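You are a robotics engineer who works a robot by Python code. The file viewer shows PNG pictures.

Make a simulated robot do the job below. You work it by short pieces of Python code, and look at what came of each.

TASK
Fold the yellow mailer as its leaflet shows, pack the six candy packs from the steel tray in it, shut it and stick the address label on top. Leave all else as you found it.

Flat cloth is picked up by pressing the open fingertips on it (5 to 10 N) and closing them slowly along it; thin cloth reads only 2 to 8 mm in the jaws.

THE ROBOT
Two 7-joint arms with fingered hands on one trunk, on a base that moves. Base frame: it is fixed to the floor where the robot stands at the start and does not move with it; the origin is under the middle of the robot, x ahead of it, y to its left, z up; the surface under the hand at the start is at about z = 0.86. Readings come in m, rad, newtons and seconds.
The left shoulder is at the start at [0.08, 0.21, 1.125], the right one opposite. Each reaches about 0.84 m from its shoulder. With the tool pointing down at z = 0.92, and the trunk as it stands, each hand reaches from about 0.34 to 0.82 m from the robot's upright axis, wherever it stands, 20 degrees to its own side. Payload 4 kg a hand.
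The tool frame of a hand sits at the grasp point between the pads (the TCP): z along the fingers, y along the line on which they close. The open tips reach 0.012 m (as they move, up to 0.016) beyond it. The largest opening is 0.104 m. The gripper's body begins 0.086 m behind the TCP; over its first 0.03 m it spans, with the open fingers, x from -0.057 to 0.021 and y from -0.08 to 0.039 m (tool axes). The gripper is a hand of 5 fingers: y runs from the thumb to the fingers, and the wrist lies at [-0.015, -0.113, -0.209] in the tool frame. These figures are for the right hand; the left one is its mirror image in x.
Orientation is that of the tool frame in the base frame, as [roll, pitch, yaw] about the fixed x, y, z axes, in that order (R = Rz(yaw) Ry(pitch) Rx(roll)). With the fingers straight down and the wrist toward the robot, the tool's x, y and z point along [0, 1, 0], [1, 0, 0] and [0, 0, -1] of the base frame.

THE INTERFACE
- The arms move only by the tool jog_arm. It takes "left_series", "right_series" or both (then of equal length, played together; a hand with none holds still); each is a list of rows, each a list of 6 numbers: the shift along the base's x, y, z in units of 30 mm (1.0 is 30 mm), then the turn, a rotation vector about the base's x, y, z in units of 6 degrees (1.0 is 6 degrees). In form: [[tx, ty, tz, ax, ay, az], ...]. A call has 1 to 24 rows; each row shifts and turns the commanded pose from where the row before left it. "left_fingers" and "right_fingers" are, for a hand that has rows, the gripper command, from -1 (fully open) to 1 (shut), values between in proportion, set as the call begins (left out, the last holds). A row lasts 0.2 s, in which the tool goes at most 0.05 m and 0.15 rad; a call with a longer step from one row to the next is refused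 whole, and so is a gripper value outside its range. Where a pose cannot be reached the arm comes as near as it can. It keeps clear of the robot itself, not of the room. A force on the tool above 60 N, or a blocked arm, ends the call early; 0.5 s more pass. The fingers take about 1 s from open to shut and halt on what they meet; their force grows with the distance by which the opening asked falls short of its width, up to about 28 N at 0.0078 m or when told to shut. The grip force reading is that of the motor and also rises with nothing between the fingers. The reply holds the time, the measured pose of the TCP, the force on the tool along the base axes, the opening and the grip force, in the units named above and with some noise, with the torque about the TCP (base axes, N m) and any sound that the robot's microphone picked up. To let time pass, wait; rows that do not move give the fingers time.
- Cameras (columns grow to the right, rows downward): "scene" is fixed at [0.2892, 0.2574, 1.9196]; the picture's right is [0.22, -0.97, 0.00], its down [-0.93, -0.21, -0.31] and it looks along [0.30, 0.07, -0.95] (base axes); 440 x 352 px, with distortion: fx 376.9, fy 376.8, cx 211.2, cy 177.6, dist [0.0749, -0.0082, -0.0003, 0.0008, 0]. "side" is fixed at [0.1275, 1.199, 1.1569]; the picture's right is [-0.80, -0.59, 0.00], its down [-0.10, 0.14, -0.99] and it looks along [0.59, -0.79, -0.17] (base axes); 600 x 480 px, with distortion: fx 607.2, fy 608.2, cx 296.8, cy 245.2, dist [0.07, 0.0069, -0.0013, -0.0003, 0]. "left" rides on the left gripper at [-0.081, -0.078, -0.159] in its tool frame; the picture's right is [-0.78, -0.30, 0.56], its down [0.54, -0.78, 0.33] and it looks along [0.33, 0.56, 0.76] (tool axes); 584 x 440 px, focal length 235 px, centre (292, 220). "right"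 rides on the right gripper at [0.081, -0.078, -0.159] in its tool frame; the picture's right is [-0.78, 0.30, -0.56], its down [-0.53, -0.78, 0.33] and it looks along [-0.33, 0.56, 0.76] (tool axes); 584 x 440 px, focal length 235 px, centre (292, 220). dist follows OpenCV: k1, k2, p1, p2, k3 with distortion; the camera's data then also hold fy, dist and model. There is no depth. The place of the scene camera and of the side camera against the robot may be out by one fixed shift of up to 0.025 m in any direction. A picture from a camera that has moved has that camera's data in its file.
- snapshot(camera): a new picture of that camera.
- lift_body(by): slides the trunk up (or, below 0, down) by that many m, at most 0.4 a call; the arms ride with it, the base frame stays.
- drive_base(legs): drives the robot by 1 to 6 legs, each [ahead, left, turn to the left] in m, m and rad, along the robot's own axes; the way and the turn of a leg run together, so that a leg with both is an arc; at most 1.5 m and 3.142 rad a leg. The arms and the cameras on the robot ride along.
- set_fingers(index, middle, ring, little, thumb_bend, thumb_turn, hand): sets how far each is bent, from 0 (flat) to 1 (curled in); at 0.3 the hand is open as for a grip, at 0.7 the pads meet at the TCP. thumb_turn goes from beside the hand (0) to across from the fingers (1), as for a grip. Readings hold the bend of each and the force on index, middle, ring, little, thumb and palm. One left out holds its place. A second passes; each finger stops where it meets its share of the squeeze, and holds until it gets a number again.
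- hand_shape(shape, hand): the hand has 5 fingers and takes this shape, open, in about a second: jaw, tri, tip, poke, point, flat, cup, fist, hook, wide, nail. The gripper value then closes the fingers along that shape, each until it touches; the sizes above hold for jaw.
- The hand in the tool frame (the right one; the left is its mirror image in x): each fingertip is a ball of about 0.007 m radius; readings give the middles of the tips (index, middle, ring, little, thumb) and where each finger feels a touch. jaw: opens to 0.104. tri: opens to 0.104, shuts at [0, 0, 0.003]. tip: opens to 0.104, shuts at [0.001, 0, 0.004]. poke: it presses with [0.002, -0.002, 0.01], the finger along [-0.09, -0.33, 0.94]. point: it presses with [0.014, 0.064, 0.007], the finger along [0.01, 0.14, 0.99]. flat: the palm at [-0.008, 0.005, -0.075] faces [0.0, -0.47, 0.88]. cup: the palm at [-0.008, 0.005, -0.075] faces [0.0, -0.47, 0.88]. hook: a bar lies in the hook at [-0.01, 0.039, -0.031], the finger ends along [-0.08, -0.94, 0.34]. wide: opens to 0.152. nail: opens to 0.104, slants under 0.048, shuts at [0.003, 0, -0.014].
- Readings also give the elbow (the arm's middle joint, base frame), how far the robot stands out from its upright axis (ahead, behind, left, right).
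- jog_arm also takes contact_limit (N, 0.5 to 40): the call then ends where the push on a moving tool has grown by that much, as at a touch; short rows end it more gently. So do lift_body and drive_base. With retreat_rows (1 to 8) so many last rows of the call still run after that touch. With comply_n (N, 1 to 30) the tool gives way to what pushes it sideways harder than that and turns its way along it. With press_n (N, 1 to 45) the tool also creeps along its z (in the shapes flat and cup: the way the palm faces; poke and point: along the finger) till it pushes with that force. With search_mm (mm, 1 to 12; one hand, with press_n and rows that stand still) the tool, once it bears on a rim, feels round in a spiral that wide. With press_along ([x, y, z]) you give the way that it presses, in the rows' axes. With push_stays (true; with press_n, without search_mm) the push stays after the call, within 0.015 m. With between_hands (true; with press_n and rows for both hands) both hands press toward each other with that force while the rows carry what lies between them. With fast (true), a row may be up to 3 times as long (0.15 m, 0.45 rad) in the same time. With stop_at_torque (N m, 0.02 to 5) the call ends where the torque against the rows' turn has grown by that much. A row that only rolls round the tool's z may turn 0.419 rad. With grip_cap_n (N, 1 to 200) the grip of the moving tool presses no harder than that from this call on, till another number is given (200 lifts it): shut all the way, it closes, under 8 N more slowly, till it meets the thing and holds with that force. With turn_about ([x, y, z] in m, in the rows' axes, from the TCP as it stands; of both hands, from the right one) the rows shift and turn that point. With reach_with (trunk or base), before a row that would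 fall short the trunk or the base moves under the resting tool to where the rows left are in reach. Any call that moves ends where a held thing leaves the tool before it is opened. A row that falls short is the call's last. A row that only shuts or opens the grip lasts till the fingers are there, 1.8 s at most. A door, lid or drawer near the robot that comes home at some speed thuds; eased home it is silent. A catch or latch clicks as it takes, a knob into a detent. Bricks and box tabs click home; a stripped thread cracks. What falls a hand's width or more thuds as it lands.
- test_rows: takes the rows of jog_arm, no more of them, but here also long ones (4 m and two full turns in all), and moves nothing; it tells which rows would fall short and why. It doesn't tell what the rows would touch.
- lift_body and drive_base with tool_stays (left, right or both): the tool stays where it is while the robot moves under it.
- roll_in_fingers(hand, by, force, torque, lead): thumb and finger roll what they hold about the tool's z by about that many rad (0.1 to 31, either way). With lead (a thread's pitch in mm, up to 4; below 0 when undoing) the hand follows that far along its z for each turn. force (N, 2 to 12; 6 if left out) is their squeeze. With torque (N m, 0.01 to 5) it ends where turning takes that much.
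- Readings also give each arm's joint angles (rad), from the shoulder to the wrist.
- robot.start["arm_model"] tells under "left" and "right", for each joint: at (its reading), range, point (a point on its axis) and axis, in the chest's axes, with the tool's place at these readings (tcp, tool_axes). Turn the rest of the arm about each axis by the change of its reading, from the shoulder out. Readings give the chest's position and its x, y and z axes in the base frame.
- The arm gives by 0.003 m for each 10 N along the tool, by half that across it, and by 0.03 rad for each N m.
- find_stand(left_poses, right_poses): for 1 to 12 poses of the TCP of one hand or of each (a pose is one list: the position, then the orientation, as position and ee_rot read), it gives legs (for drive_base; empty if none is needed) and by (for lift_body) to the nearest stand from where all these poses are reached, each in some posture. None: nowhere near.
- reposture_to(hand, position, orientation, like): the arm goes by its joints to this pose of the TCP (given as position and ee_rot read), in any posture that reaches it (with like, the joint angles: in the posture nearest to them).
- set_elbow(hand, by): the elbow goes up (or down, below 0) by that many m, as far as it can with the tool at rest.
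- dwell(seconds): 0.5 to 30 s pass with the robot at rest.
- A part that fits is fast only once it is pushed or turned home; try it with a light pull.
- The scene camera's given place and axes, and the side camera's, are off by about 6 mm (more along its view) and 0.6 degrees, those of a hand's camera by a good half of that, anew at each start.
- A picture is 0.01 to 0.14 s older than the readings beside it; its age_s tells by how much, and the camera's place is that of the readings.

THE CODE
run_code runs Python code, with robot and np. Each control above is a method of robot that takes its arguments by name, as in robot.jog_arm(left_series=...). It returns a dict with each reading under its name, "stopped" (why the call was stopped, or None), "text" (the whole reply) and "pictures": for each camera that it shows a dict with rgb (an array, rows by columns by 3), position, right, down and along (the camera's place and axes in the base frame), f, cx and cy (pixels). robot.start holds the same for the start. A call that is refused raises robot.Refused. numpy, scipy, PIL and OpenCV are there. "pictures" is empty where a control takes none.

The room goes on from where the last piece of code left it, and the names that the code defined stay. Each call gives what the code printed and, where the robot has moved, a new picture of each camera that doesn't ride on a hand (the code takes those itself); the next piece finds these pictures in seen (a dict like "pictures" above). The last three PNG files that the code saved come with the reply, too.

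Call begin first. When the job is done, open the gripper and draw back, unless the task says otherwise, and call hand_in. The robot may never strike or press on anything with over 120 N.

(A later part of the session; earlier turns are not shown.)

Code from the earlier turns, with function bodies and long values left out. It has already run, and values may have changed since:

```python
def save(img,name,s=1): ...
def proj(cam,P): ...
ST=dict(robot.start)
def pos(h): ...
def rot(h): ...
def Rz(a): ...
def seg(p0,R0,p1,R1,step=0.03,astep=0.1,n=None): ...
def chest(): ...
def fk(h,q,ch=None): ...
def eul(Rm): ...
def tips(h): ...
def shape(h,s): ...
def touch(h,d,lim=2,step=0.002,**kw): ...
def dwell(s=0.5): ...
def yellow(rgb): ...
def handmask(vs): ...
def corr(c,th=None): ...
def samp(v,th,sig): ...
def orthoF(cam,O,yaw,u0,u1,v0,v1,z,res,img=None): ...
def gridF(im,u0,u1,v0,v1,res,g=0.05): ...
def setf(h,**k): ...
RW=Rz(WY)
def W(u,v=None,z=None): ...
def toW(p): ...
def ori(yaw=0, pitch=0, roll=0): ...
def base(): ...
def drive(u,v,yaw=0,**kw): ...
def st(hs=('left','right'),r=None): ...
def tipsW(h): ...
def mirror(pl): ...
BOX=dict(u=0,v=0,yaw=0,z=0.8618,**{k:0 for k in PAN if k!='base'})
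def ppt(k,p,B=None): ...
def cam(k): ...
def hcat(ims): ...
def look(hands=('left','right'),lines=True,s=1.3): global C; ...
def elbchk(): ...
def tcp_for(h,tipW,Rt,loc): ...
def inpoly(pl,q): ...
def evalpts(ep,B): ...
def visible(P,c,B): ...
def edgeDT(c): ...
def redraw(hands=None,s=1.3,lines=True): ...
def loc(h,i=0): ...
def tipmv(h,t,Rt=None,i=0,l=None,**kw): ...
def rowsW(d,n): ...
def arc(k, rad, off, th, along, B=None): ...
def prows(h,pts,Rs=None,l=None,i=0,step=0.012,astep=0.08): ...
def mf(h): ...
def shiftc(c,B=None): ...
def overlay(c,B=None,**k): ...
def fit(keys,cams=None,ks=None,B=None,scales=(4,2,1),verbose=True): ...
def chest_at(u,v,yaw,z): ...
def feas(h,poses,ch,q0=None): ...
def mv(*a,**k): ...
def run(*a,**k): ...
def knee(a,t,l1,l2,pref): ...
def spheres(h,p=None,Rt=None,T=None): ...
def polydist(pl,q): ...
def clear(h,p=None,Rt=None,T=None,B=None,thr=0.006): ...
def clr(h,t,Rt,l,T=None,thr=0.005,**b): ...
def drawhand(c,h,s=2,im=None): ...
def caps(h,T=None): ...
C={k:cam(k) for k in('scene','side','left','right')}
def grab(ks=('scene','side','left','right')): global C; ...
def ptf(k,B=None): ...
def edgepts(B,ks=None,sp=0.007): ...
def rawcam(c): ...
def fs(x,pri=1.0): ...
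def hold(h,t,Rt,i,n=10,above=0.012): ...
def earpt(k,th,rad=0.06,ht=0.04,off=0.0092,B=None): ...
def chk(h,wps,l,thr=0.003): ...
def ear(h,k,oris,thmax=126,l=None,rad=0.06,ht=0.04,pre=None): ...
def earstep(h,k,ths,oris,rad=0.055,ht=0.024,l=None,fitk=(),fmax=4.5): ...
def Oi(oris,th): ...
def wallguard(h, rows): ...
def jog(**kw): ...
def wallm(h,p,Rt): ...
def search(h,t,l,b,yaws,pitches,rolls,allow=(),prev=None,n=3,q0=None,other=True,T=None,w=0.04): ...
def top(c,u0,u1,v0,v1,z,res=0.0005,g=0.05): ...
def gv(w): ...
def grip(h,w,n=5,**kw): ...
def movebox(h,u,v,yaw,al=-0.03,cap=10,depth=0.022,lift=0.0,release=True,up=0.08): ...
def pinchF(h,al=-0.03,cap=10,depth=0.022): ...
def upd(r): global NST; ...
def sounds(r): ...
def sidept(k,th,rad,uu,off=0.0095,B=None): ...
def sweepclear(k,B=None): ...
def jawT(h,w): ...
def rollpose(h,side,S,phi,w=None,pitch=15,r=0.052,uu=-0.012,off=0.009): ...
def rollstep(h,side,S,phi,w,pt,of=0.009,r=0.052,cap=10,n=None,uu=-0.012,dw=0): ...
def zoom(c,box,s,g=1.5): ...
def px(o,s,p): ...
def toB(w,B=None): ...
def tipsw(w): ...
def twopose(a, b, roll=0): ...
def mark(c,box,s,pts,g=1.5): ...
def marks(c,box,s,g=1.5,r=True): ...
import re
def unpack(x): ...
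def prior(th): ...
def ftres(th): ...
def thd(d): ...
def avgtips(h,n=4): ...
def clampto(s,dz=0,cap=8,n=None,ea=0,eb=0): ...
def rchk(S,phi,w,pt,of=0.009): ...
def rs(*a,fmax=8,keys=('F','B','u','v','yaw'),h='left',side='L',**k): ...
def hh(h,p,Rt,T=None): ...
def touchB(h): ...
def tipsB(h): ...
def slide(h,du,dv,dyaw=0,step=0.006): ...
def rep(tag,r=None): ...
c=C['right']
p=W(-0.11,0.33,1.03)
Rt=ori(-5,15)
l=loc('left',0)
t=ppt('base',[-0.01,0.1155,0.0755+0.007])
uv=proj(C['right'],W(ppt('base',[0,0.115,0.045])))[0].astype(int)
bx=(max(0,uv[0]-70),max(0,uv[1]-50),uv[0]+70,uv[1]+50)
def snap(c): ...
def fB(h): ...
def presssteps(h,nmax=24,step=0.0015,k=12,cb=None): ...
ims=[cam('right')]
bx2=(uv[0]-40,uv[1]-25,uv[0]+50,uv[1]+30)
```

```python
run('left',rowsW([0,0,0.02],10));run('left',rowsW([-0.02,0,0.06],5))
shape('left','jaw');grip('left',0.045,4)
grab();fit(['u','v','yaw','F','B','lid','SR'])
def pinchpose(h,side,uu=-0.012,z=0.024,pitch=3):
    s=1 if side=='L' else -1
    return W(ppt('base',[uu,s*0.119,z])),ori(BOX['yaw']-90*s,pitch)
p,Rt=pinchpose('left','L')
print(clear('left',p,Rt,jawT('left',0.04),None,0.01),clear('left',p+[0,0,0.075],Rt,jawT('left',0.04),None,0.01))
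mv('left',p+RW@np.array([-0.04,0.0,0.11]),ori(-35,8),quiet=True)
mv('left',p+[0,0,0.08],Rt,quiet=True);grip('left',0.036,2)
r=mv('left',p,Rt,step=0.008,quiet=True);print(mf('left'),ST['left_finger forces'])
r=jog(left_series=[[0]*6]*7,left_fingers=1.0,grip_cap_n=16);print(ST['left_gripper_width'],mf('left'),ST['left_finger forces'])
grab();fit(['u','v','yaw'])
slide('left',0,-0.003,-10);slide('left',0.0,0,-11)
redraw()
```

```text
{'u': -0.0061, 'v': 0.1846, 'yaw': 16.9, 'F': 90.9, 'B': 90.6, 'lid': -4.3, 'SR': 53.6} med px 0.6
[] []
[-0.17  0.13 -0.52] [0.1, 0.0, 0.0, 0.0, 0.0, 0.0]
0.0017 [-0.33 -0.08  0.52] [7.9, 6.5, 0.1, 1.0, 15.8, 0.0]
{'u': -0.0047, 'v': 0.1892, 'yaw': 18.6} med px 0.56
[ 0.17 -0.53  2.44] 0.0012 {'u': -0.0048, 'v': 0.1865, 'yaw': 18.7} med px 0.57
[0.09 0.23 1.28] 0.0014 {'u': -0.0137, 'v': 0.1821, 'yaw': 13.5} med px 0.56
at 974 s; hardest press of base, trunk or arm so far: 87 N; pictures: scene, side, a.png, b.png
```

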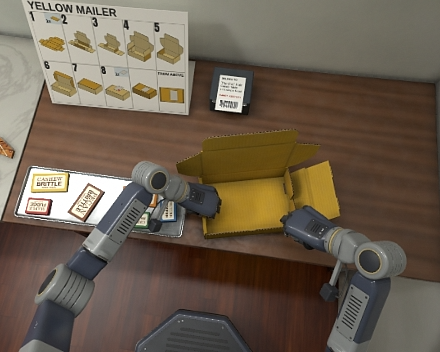

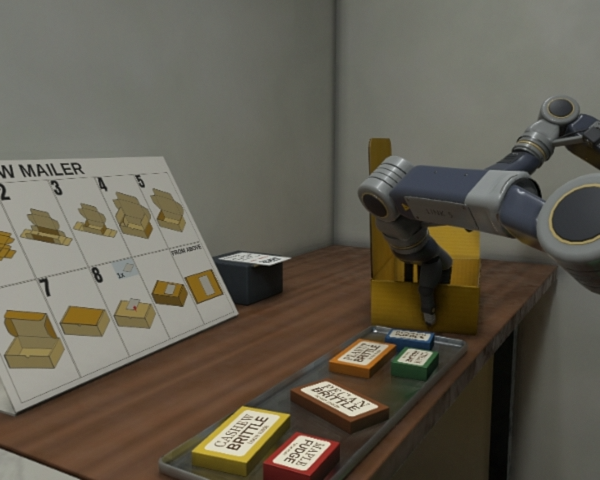

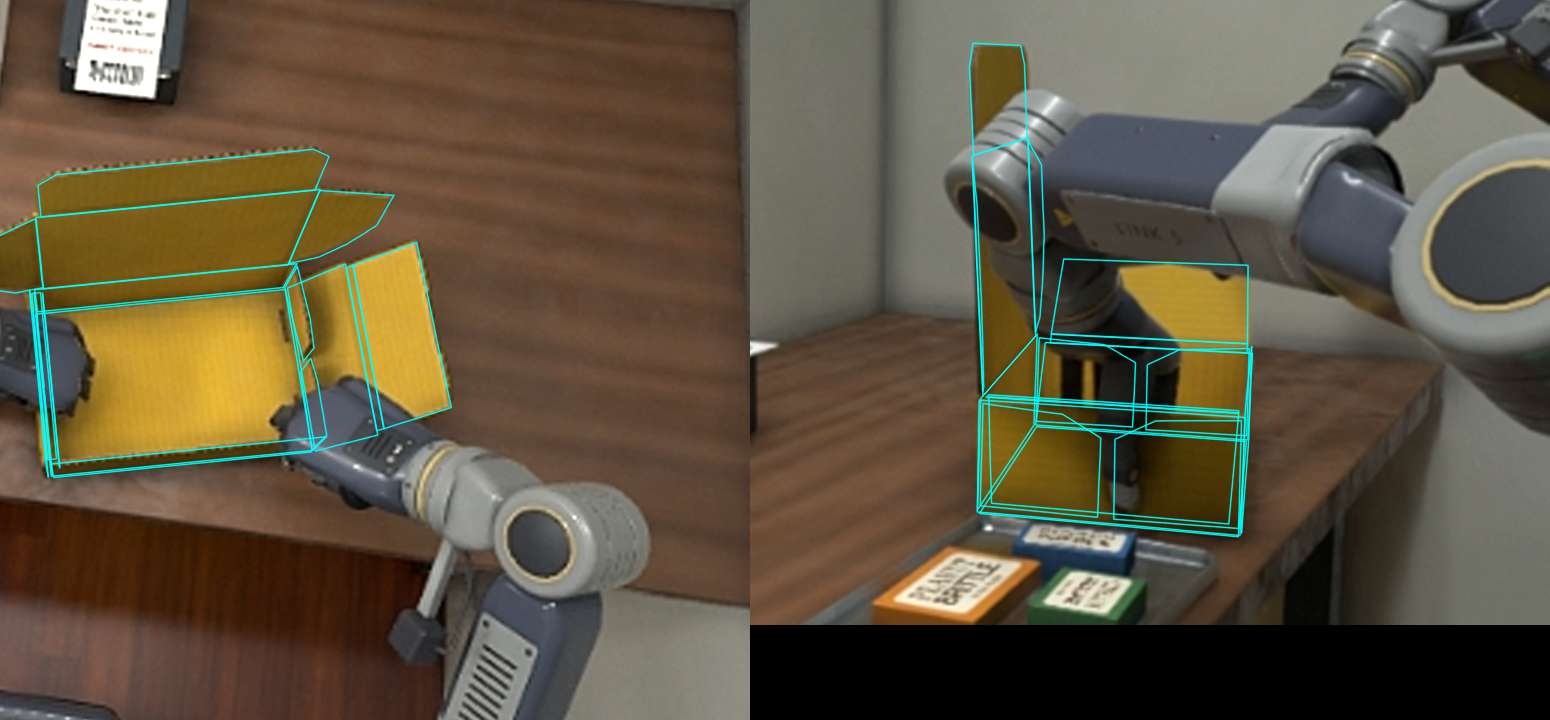

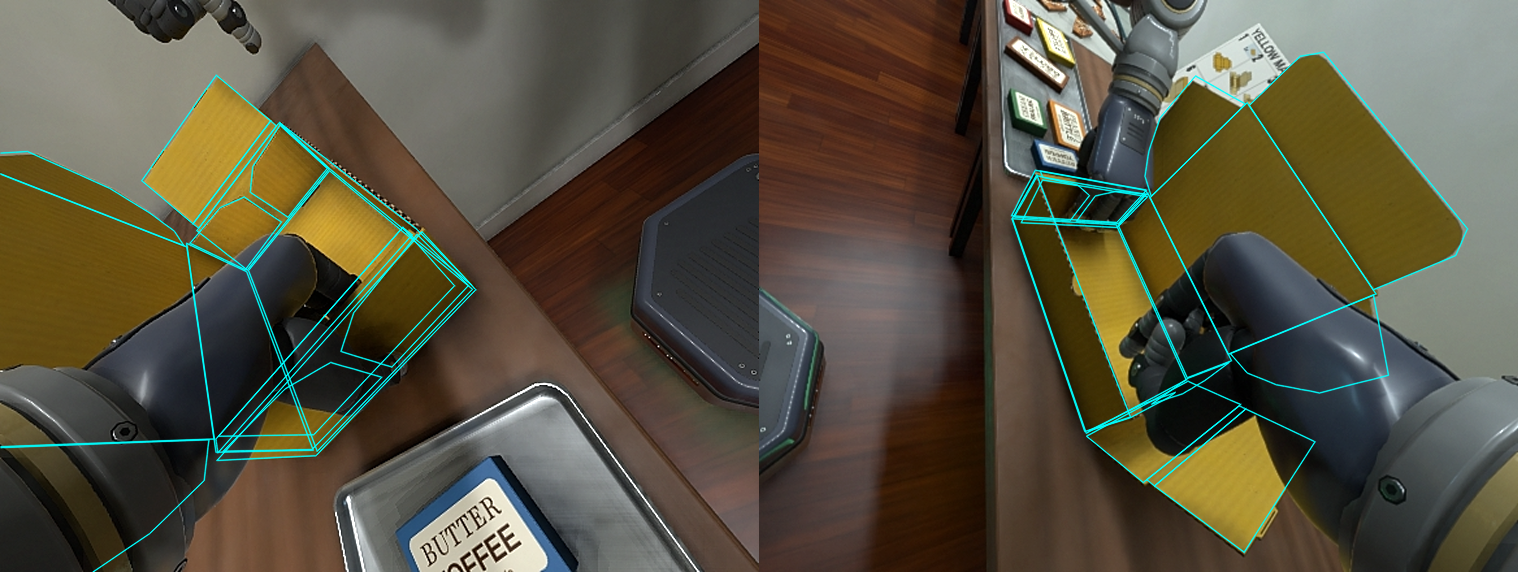

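```python
print(tipsB('left'),touchB('left'),ST['left_bend'])
r=jog(left_series=[[0]*6]*3,left_fingers=1.0,grip_cap_n=8);print(ST['left_gripper_width'],mf('left'),ST['left_finger forces'])
l=loc('right',0);t=ppt('base',[-0.055,-0.06,0.052])
for o in ((15,0,0),(15,-10,0),(15,-20,0)):
    print(o,clr('right',t,ori(*o),l,thr=0.01),clr('right',ppt('base',[-0.0695,-0.06,0.052]),ori(*o),l,thr=0.006),feas('right',[(t,ori(*o),l)],chest()))
```

```text
[[-0.0204, 0.1085, 0.0179], [-0.0051, 0.1084, 0.0186], [0.0104, 0.1002, 0.0235], [0.0253, 0.0962, 0.0352], [-0.0104, 0.1279, 0.0188]] [[-0.0202, 0.1127, 0.0178], [-0.0038, 0.113, 0.0178], None, None, [-0.0105, 0.1223, 0.0185]] [0.69, 0.71, 0.7, 0.71, 0.67, 1.0]
0.0027 [-0.14 -0.05  1.32] [6.2, 3.9, 0.1, 0.0, 10.2, 0.1]
(15, 0, 0) [] [(1, 'F', 'indexD')] [(np.float64(0.0), [0.5, 0.4, -0.6, 1.7, 0.3, -1.3, -0.1], [-0.42, 0.02, 0.99])]
(15, -10, 0) [] [(1, 'F', 'indexD')] [(np.float64(0.0), [0.4, 0.5, -0.6, 1.5, 0.3, -1.5, -0.0], [-0.38, 0.0, 1.01])]
(15, -20, 0) [] [(1, 'F', 'indexD')] [(np.float64(0.0), [0.4, 0.7, -0.6, 1.4, 0.4, -1.6, 0.0], [-0.34, -0.0, 1.03])]
at 976 s; hardest press of base, trunk or arm so far: 87 N; pictures: scene, side
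```

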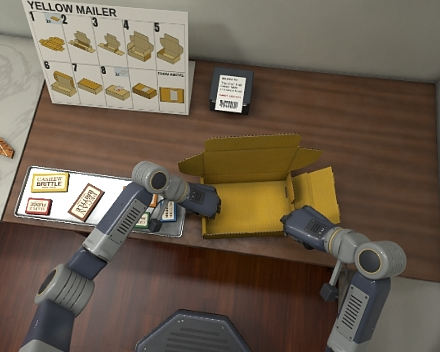

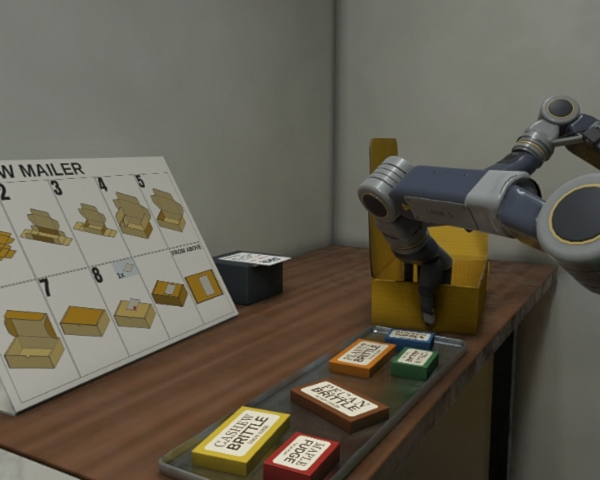

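```python
dwell(2);grab();fit(['u','v','yaw'],scales=(10,6,3,2,1))
def pivotB(dyaw,c):
    b=dict(BOX);d=Rz(dyaw)@(np.array([b['u'],b['v'],0])-[c[0],c[1],0]);b.update(u=c[0]+d[0],v=c[1]+d[1],yaw=b['yaw']+dyaw);return b
c=toW(pos('left'));Rt=ori(10,-8);l=loc('right',0)
t=ppt('base',[-0.05,-0.06,0.056])
tipmv('right',t+[0,0,0.06],Rt);grab();fit(['u','v','yaw']);t=ppt('base',[-0.05,-0.06,0.056])
tipmv('right',t,Rt,step=0.01);print(mf('right'))
dy=-3-BOX['yaw'];pts=[ppt('base',[-0.0695,-0.06,0.056],pivotB(dy*s,c)) for s in (0,0.5,1)]
run('right',prows('right',pts,Rt,l,step=0.004));print(mf('right'),mf('left'))
BOX.update(pivotB(dy,c));grab();fit(['u','v','yaw','F','B','lid'],scales=(8,4,2,1));redraw()
```

```text
{'u': -0.0198, 'v': 0.1806, 'yaw': 10.7} med px 0.56
{'u': -0.0219, 'v': 0.1813, 'yaw': 9.7} med px 0.54
[-0.26  0.16 -0.1 ]
[ 0.88  0.73 -0.38] [-0.64 -0.15  1.74]
{'u': -0.0472, 'v': 0.1779, 'yaw': -2.5, 'F': 91.4, 'B': 89.6, 'lid': -2.7} med px 0.56
at 987 s; hardest press of base, trunk or arm so far: 87 N; pictures: scene, side, a.png, b.png
```

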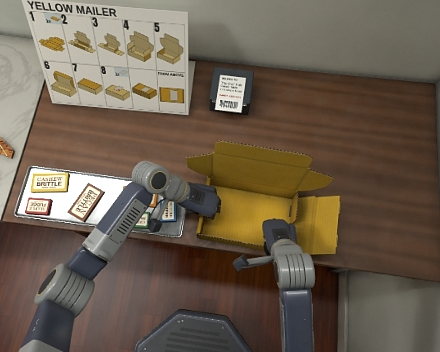

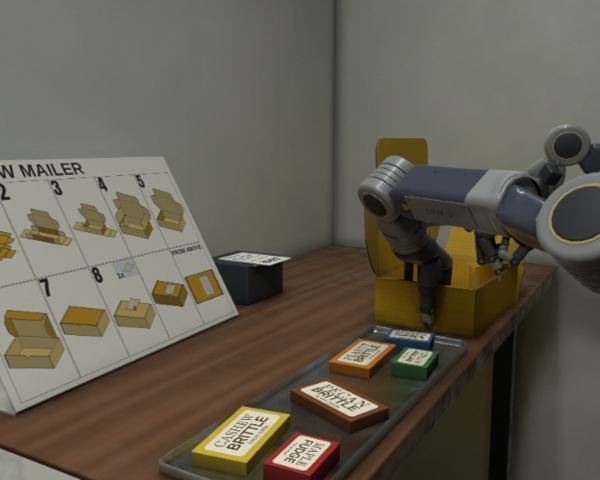

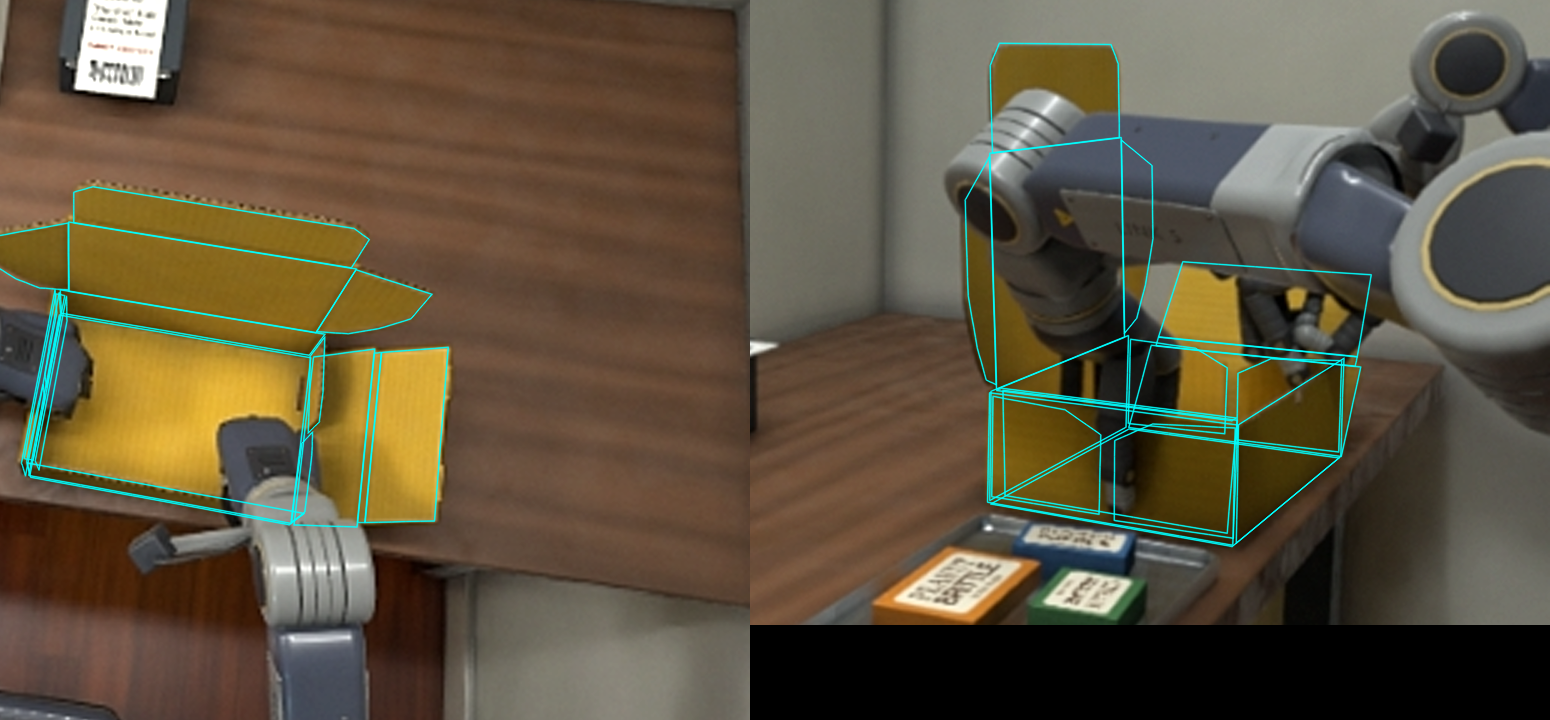

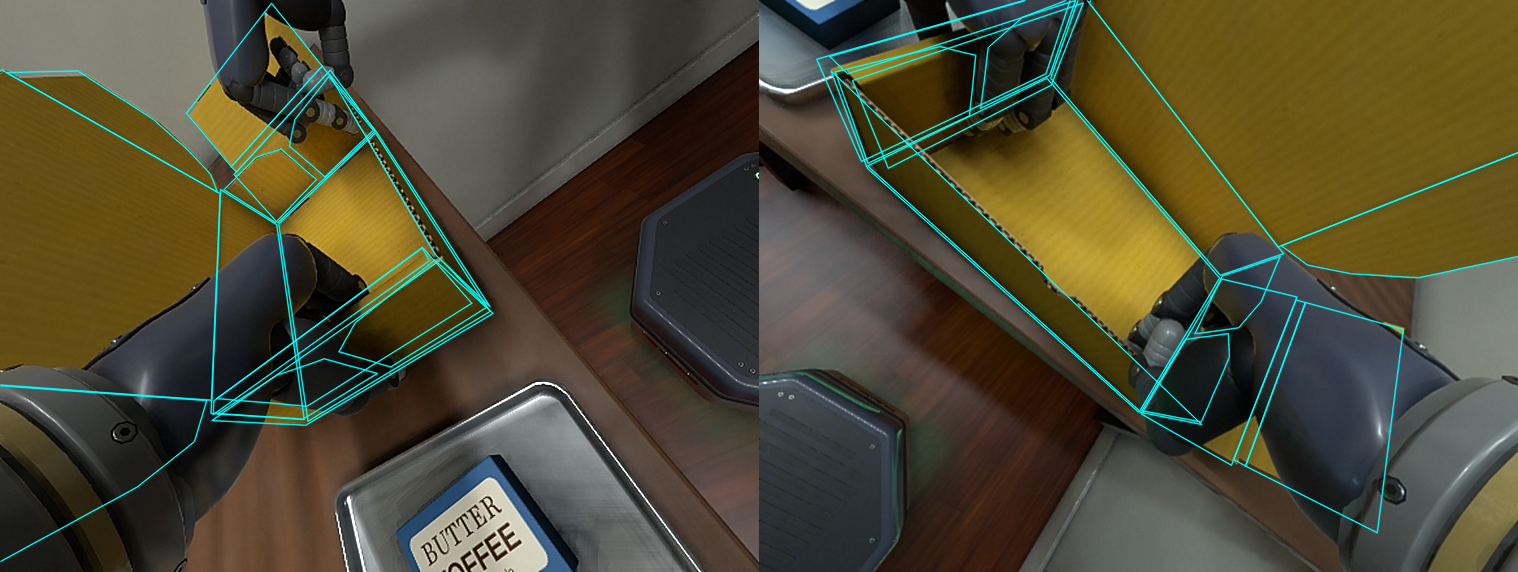

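```python
t=tipsW('right')[0];tipmv('right',t+[0.012,0,0.0],step=0.006);tipmv('right',t+[0.012,0,0.07]);tipmv('right',t+[-0.02,-0.02,0.13],ori(25,5))
shape('right','jaw');grip('right',0.06,4)
grab();fit(['u','v','yaw','F','B','lid','SR','eFR','eBR'])
def rpose(S,phi,w,pt,of=0.009,dy=0,r=0.052,uu=-0.012):
    if w is None: w=rollpose('right','R',S,phi,None,pt,off=of,r=r,uu=uu)[2]
    p,Rt,w,b,T=rollpose('right','R',S,phi,w,pt,off=of,r=r,uu=uu)
    if dy:
        f=p+Rt@T[0];Rt=ori(BOX['yaw']+90+dy,pt);p=f-Rt@T[0]
    return p,Rt,w,b,T
planR=[(50,0,0.05,22,0.022,-40),(56,0,0.05,22,0.009,-40),(70,0,0.05,20,0.009,-32),(85,0,0.056,20,0.009,-20),(90,8,0.06,20,0.009,-12),(90,30,0.06,20,0.009,-4),(90,60,0.06,18,0.009,0),(90,90,0.06,15,0.009,0),(90,115,None,15,0.009,0),(90,150,None,9,0.009,0),(90,180,None,3,0.009,0)]
q=None
for a in planR:
    p,Rt,w,b,T=rpose(*a);f=feas('right',[(toW(p),Rt,(0,0,0))],chest(),q)[0];q=f[1]
    print(a[:2],np.round(toW(p),3),round(wallm('right',p,Rt),3),hh('right',p,Rt,T),clear('right',p,Rt,T,b,0.003),f)
```

```text
{'u': -0.0429, 'v': 0.1778, 'yaw': -0.5, 'F': 90.9, 'B': 89.9, 'lid': -3.1, 'SR': 52.1, 'eFR': 90.9, 'eBR': 85.1} med px 0.56
(50, 0) [-0.079 -0.076  0.942] 0.03 0.29 [(-3, 'IR', 'indexM'), (-1, 'IR', 'indexD')] (np.float64(0.0), [0.9, 0.6, -0.3, 1.2, 1.2, -1.6, -1.4], [-0.42, -0.05, 1.01])
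(56, 0) [-0.078 -0.056  0.959] 0.05 0.272 [(-9, 'IR', 'indexD'), (-6, 'IR', 'indexM'), (0, 'IR', 'middleM'), (1, 'IR', 'middleD')] (np.float64(0.0), [0.9, 0.5, -0.3, 1.3, 1.2, -1.6, -1.3], [-0.42, -0.04, 1.01])
(70, 0) [-0.074 -0.031  0.978] 0.067 0.247 [(-5, 'IR', 'indexD'), (-4, 'IR', 'indexM'), (3, 'IR', 'middleM')] (np.float64(0.0), [0.9, 0.6, -0.3, 1.3, 1.2, -1.7, -1.3], [-0.4, -0.05, 1.02])
(85, 0) [-0.068 -0.002  0.987] 0.082 0.218 [(0, 'IR', 'indexD'), (2, 'IR', 'indexM')] (np.float64(0.1), [0.8, 0.7, -0.4, 1.2, 1.3, -1.8, -1.4], [-0.38, -0.06, 1.04])
(90, 8) [-0.064  0.015  0.988] 0.094 0.2 [(0, 'IR', 'indexD')] (np.float64(0.0), [0.7, 0.8, -0.4, 1.1, 1.3, -1.8, -1.4], [-0.36, -0.07, 1.05])
(90, 30) [-0.059  0.037  0.986] 0.114 0.178 [(0, 'IR', 'indexD'), (1, 'IR', 'middleD')] (np.float64(0.0), [0.7, 0.8, -0.4, 1.0, 1.3, -1.9, -1.5], [-0.34, -0.06, 1.06])
(90, 60) [-0.056  0.062  0.971] 0.145 0.149 [(0, 'IR', 'indexD'), (0, 'IR', 'middleD')] (np.float64(0.0), [0.6, 0.8, -0.4, 1.0, 1.3, -1.8, -1.5], [-0.33, -0.05, 1.06])
(90, 90) [-0.056  0.076  0.947] 0.167 0.129 [(0, 'IR', 'indexD'), (0, 'IR', 'middleD')] (np.float64(0.0), [0.6, 0.8, -0.5, 1.0, 1.2, -1.8, -1.5], [-0.33, -0.04, 1.06])
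(90, 115) [-0.056  0.078  0.923] 0.17 0.125 [(0, 'IR', 'indexD'), (0, 'IR', 'middleD'), (0, 'SR', 'thumbD'), (3, 'SR', 'thumbM')] (np.float64(0.0), [0.6, 0.8, -0.5, 0.9, 1.2, -1.7, -1.6], [-0.34, -0.04, 1.05])
(90, 150) [-0.056  0.071  0.899] 0.181 0.13 [(0, 'IR', 'indexD'), (0, 'IR', 'middleD'), (0, 'SR', 'thumbD'), (2, 'IR', 'ringD'), (2, 'SR', 'thumbM')] (np.float64(0.0), [0.6, 0.8, -0.5, 0.9, 1.2, -1.7, -1.6], [-0.34, -0.04, 1.05])
(90, 180) [-0.056  0.059  0.888] 0.19 0.139 [(0, 'IR', 'indexD'), (0, 'IR', 'middleD'), (0, 'SR', 'thumbD'), (1, 'IR', 'ringD'), (2, 'IR', 'littleD'), (2, 'SR', 'thumbM')] (np.float64(0.0), [0.6, 0.8, -0.6, 1.0, 1.1, -1.7, -1.6], [-0.34, -0.05, 1.05])
at 993 s; hardest press of base, trunk or arm so far: 87 N; pictures: scene, side
```

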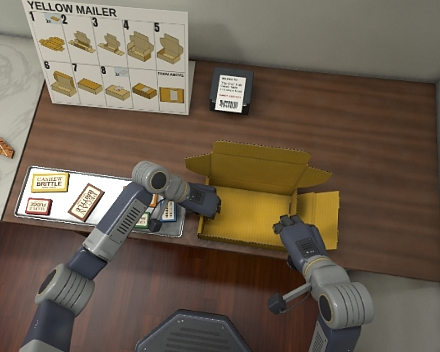

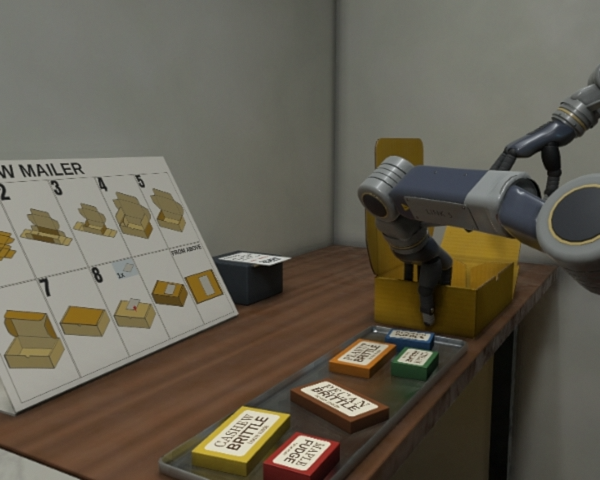

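```python
def rR(S,phi,w,pt,of=0.009,dy=0,r=0.052,dw=0,cap=10,fmax=7,keys=('F','B','u','v','yaw'),step=0.005):
    if w is None: w=rollpose('right','R',S,phi,None,pt,off=of,r=r)[2]+dw
    p,Rt,w,b,T=rpose(S,phi,w,pt,of,dy,r)
    run('right',seg(pos('right'),rot('right'),p,Rt,step,0.04),right_fingers=gv(w),grip_cap_n=cap);dwell(0.5);F=fB('right')
    print(S,phi,'w',round(w,3),ST['right_gripper_width'],F,ST['right_finger forces'],'L',fB('left'),end=' ')
    BOX.update({k:b[k] for k in('SR','TR','IR')});grab();fit(list(keys),scales=(3,2,1))
    return np.linalg.norm(F)<fmax
p,Rt,w,b,T=rpose(50,0,0.05,24,0.026,-48,0.06)
print(np.round(toW(p),3),wallm('right',p,Rt),clear('right',p,Rt,T,None,0.01))
pa=p+RW@np.array([0.0,-0.012,0.085]);print(wallm('right',pa,Rt),[clear('right',p+(pa-p)*s,Rt,T,None,0.006) for s in (0.2,0.4,0.6,0.8,1)])
mv('right',W(-0.12,-0.02,1.045),ori(35,15),quiet=True)
mv('right',pa,Rt,quiet=True);grip('right',0.05,2)
mv('right',p,Rt,step=0.008,quiet=True);print(mf('right'),ST['right_finger forces'])
for a,k in [((60,0,0.05,24,0.011,-45,0.06),{}),((73,0,0.05,22,0.010,-34,0.058),{}),((86,0,0.056,20,0.009,-20,0.055),{})]:
    if not rR(*a,keys=('SR','F','B','u','v','yaw','eFR','eBR'),**k): break
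redraw()
```

```text
[-0.082 -0.082  0.944] 0.03696891330608948 [(10, 'IR', 'indexM')]
0.02496891330608947 [[], [], [], [], []]
[0.24 0.09 0.02] [0.1, 0.0, 0.2, 0.0, 0.0, 0.0]
60 0 w 0.05 0.0504 [-0.2 -0.4  0. ] [0.2, 0.0, 0.0, 0.1, 0.0, 0.0] L [-0.6  0.2  0. ] {'SR': 63.6, 'F': 91.0, 'B': 89.7, 'u': -0.0384, 'v': 0.1772, 'yaw': 1.6, 'eFR': 90.0, 'eBR': 89.9} med px 0.55
73 0 w 0.05 0.0499 [ 0.4 -0.4 -0.1] [0.2, 0.0, 0.1, 0.1, 0.1, 0.0] L [-0.   0.4 -0.1] {'SR': 74.7, 'F': 91.3, 'B': 89.4, 'u': -0.0355, 'v': 0.1778, 'yaw': 3.4, 'eFR': 90.4, 'eBR': 90.9} med px 0.56
86 0 w 0.056 0.0559 [-0.3 -0.7  0.2] [0.0, 0.5, 0.0, 0.1, 0.1, 0.0] L [ 0.2  0.4 -0.2] {'SR': 87.9, 'F': 91.2, 'B': 89.3, 'u': -0.0349, 'v': 0.1782, 'yaw': 3.7, 'eFR': 82.3, 'eBR': 91.7} med px 0.59
at 1008 s; hardest press of base, trunk or arm so far: 87 N; pictures: scene, side, a.png, b.png
```

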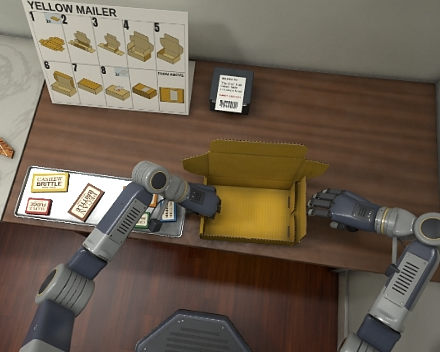

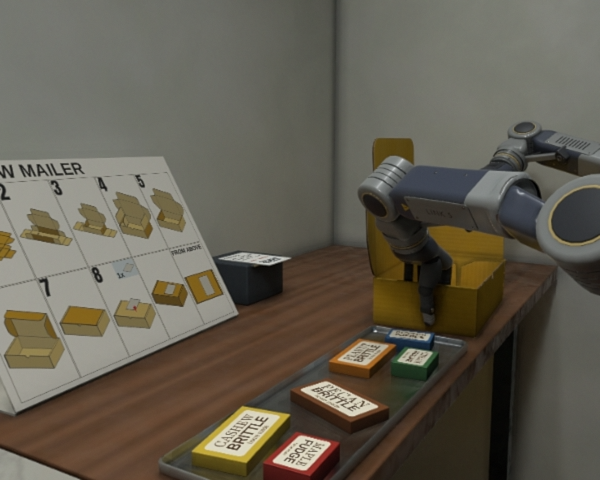

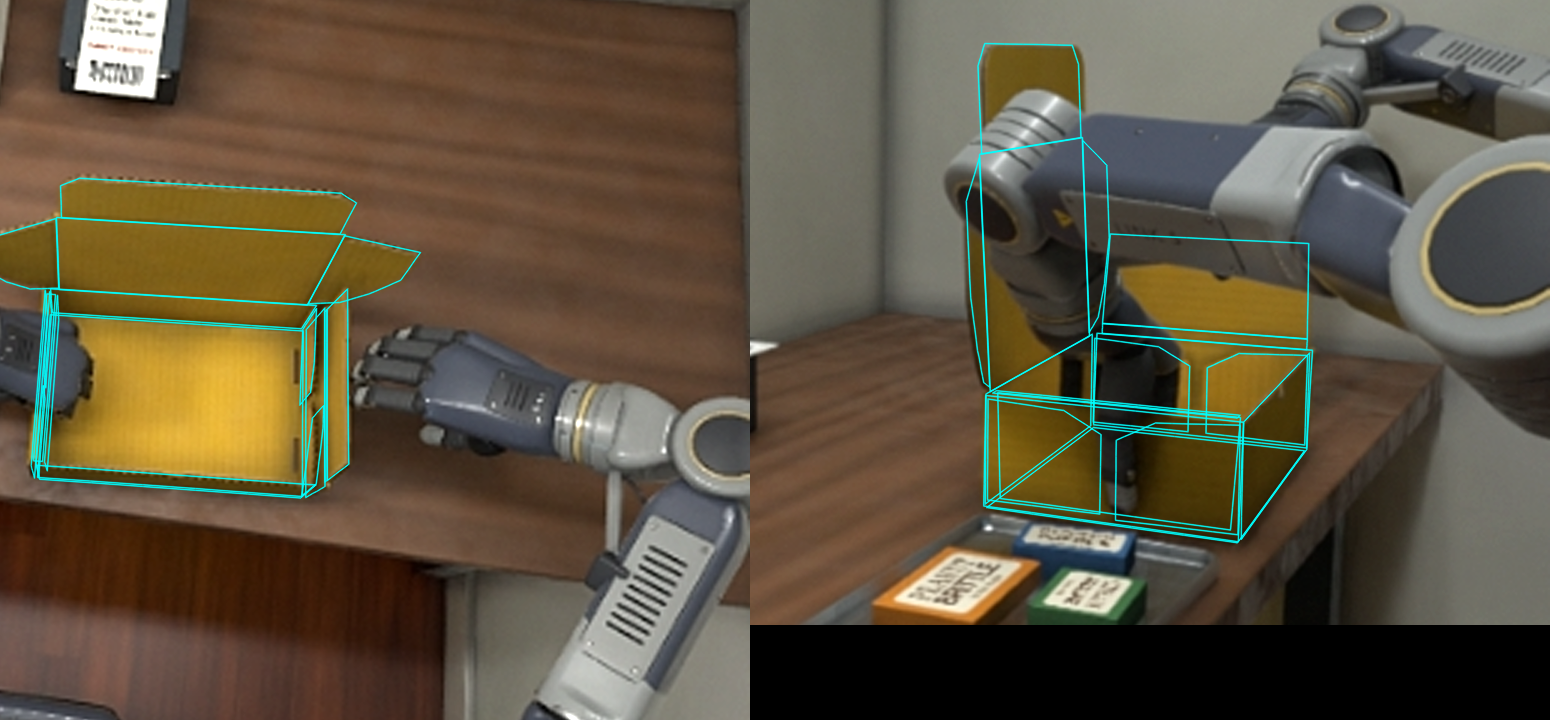

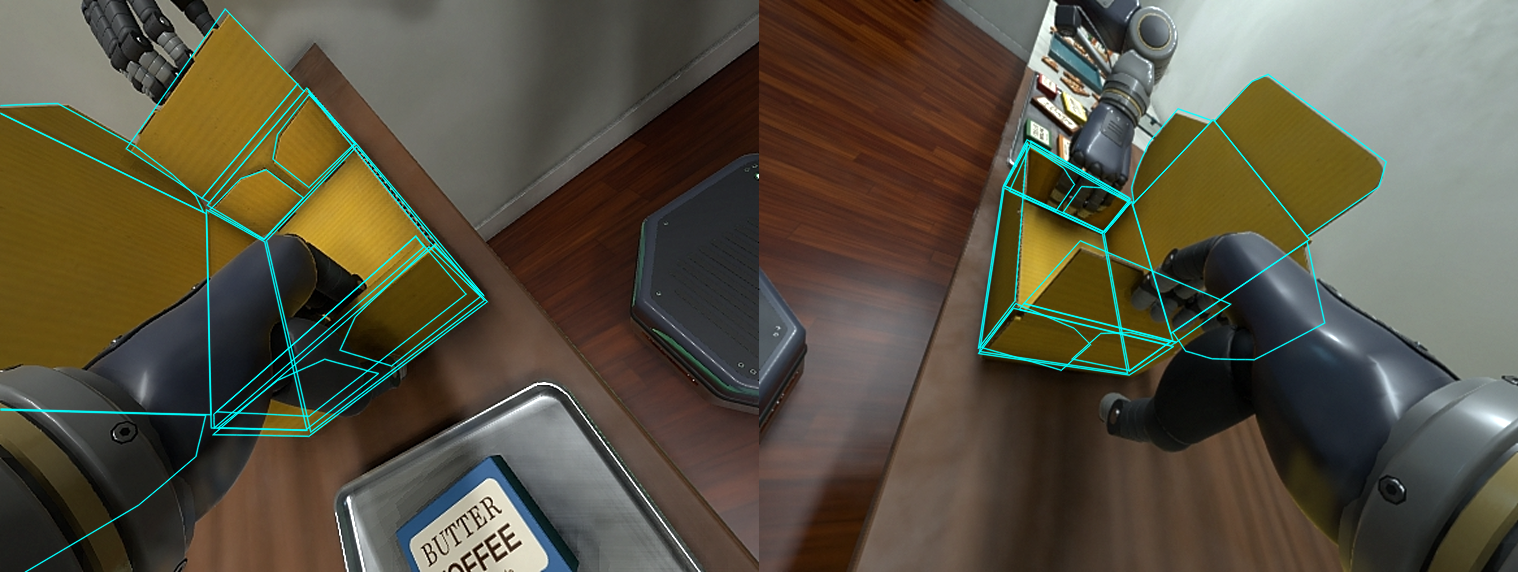

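```python
BOX.update(eFR=90,eBR=90)
r=jog(left_series=[[0]*6]*2,left_fingers=1.0,grip_cap_n=14)
for a in [(89.5,8,0.06,20,0.009,-12),(89.5,25,0.06,20,0.009,-6),(89.5,45,0.06,19,0.009,-3),(89.5,65,0.06,18,0.009,-3),(89.5,85,0.06,15,0.009,-3)]:
    if not rR(*a,keys=('SR','F','B','u','v','yaw')): break
redraw()
```

```text
89.5 8 w 0.06 0.0594 [ 0.4 -0.6  0. ] [0.0, 0.5, 0.0, 0.0, 0.0, 0.0] L [-0.3  0.3  0.1] {'SR': 92.8, 'F': 91.4, 'B': 89.4, 'u': -0.0347, 'v': 0.1774, 'yaw': 3.9} med px 0.56
89.5 25 w 0.06 0.0598 [-0.2 -1.4  0.4] [0.8, 0.6, 0.1, 0.0, 0.0, 0.0] L [ 0.2  1.3 -0. ] {'SR': 91.5, 'F': 91.4, 'B': 89.5, 'u': -0.0344, 'v': 0.1784, 'yaw': 4.0} med px 0.53
89.5 45 w 0.06 0.0594 [-0.2 -2.4  0.5] [2.0, 0.1, 0.1, 0.0, 0.0, 0.0] L [-0.2  2.1  0.1] {'SR': 90.8, 'F': 91.7, 'B': 89.1, 'u': -0.0345, 'v': 0.1781, 'yaw': 4.1} med px 0.64
89.5 65 w 0.06 0.0609 [ 0.1 -1.1  1.2] [1.6, 0.0, 0.1, 0.0, 0.0, 0.0] L [ 0.4  1.4 -0. ] {'SR': 89.8, 'F': 91.8, 'B': 89.2, 'u': -0.0345, 'v': 0.1777, 'yaw': 3.9} med px 0.65
89.5 85 w 0.06 0.0587 [-0.2 -0.1  1.6] [0.0, 1.6, 0.0, 0.0, 0.1, 0.1] L [0.1 0.9 0.1] {'SR': 91.8, 'F': 92.6, 'B': 89.4, 'u': -0.0352, 'v': 0.1773, 'yaw': 3.7} med px 0.63
at 1017 s; hardest press of base, trunk or arm so far: 87 N; pictures: scene, side, a.png, b.png
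```

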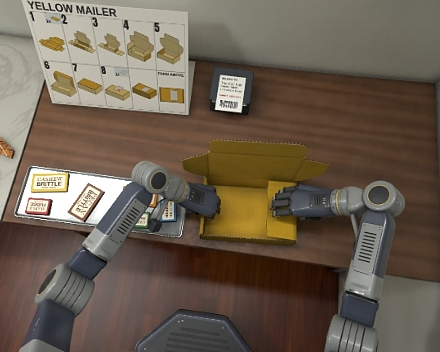

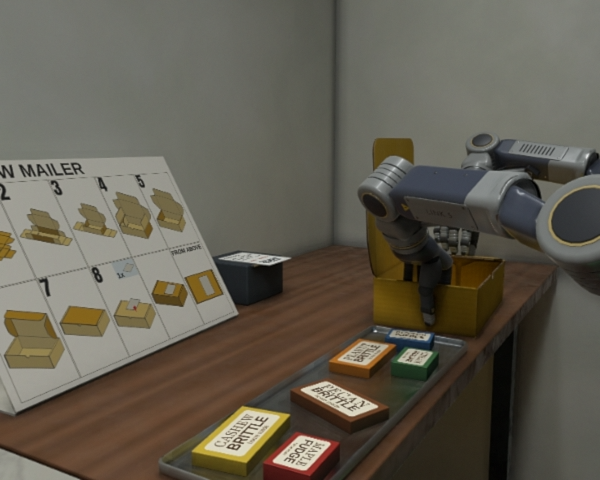

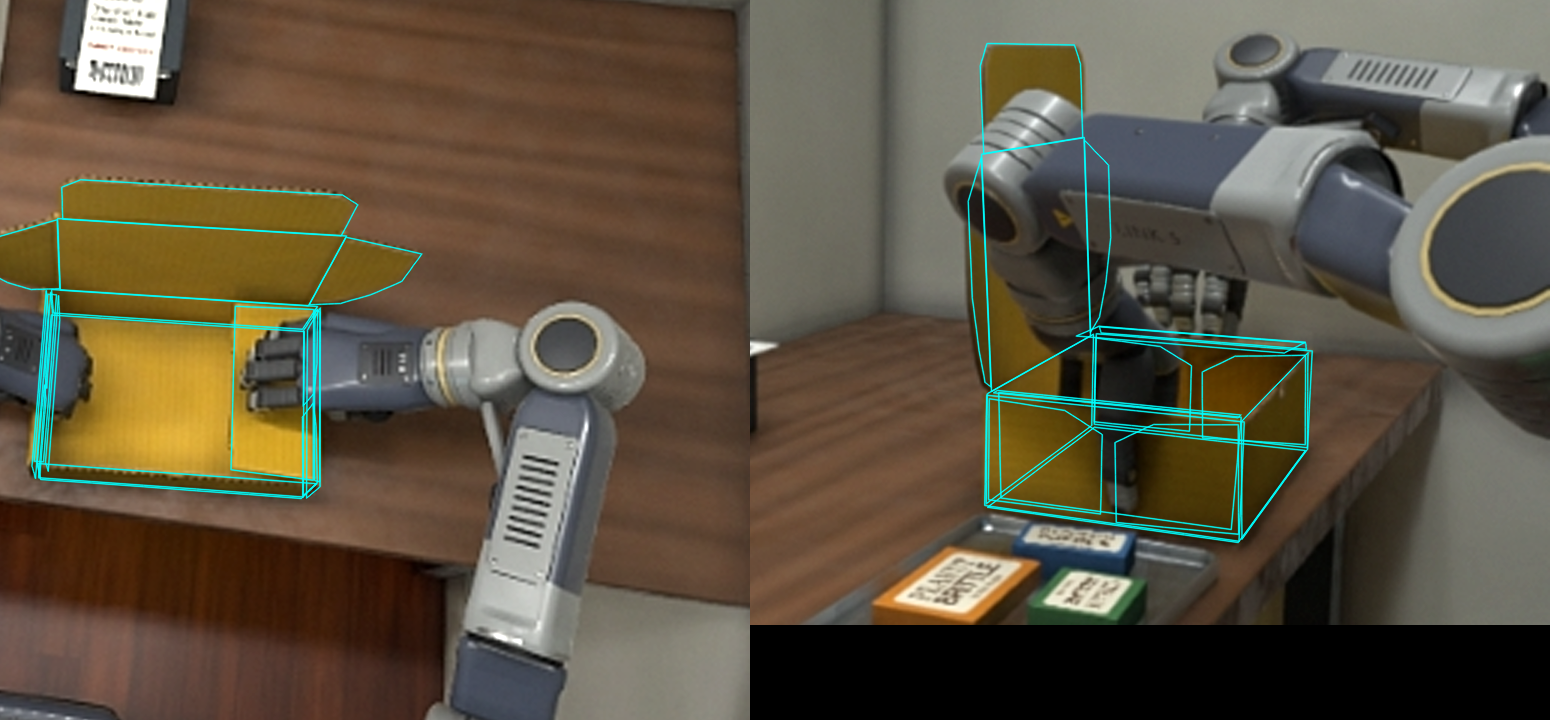

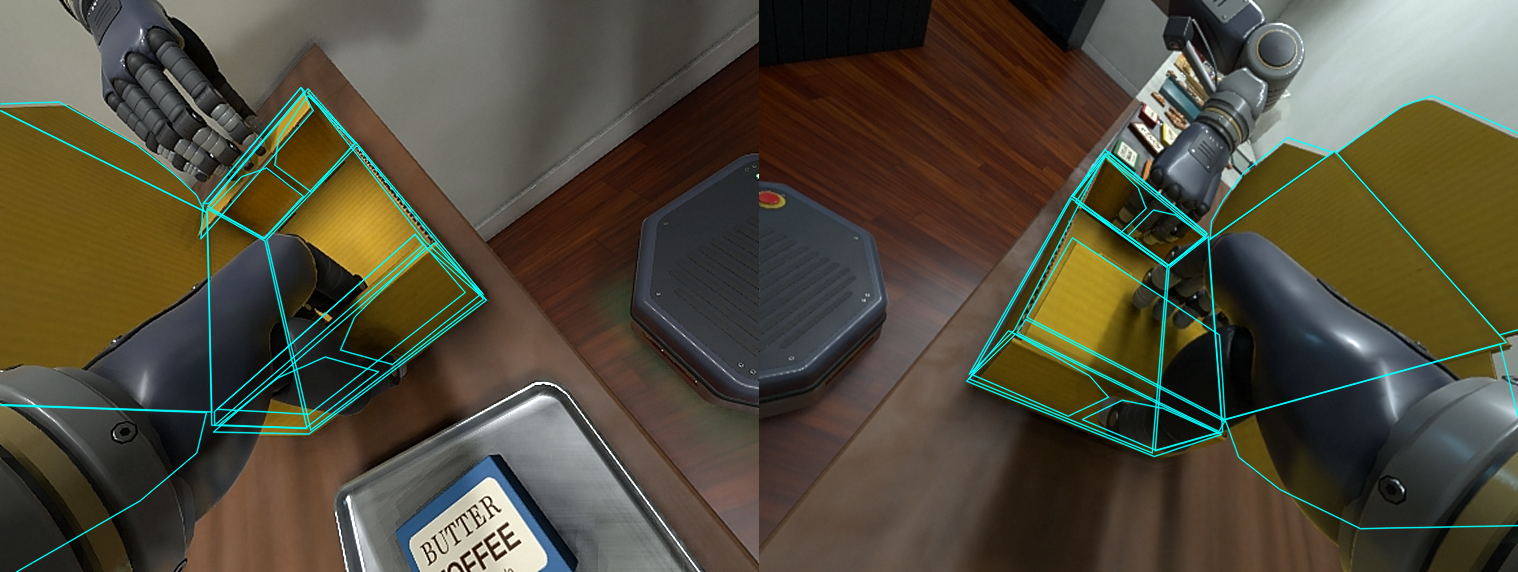

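```python
for a,k in [((89.5,100,0.06,15,0.009,-2),{}),((89.5,114,None,15,0.009,-1),dict(dw=0.003)),((89.5,128,None,14),dict(dw=0.002)),((89.5,142,None,12),dict(dw=0.002)),((89.5,155,None,9),dict(dw=0.002)),((90,167,None,5),dict(dw=0.002))]:
    if not rR(*a,keys=('F','B','u','v','yaw'),fmax=6,**k): break
print(tipsB('right'),touchB('right'))
redraw(lines=False)
```

```text
89.5 100 w 0.06 0.0592 [-0.1 -0.5  1.5] [0.0, 1.5, 0.0, 0.1, 0.1, 0.1] L [ 0.3  0.6 -0.1] {'F': 92.0, 'B': 89.6, 'u': -0.0348, 'v': 0.1776, 'yaw': 3.7} med px 0.65
89.5 114 w 0.059 0.0584 [-0.4 -0.2  1.1] [0.0, 1.4, 0.0, 0.0, 0.1, 0.0] L [ 0.   0.5 -0.3] {'F': 92.0, 'B': 89.6, 'u': -0.0348, 'v': 0.1774, 'yaw': 3.6} med px 0.63
89.5 128 w 0.054 0.0539 [-0.3  0.2  1.4] [0.2, 1.1, 0.0, 0.1, 0.1, 0.1] L [-0.2 -0.1 -0.1] {'F': 91.7, 'B': 89.7, 'u': -0.0345, 'v': 0.176, 'yaw': 3.8} med px 0.66
89.5 142 w 0.047 0.043 [0.2 0.5 2.2] [1.0, 0.9, 0.2, 0.1, 0.6, 0.1] L [-0.4 -0.1  0. ] {'F': 91.7, 'B': 89.7, 'u': -0.0348, 'v': 0.177, 'yaw': 3.8} med px 0.69
89.5 155 w 0.037 0.0327 [-0.3 -0.2  2.7] [1.3, 0.8, 0.0, 0.0, 1.6, 0.0] L [ 0.2 -0.   0.2] {'F': 91.4, 'B': 89.7, 'u': -0.0346, 'v': 0.1772, 'yaw': 3.7} med px 0.63
90 167 w 0.028 0.0273 [-0.  -2.2  3.9] [1.4, 0.5, 0.0, 0.0, 2.6, 0.1] L [-0.   2.  -0.2] {'F': 90.7, 'B': 89.8, 'u': -0.0338, 'v': 0.1755, 'yaw': 3.8} med px 0.67
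[[-0.0198, -0.091, 0.0283], [-0.0028, -0.0916, 0.0292], [0.0128, -0.0898, 0.0332], [0.0292, -0.0951, 0.0442], [-0.014, -0.1307, 0.0272]] [[-0.0196, -0.0966, 0.0275], [-0.002, -0.097, 0.0269], None, None, [-0.0144, -0.1245, 0.0264]]
at 1026 s; hardest press of base, trunk or arm so far: 87 N; pictures: scene, side, a.png, b.png
```

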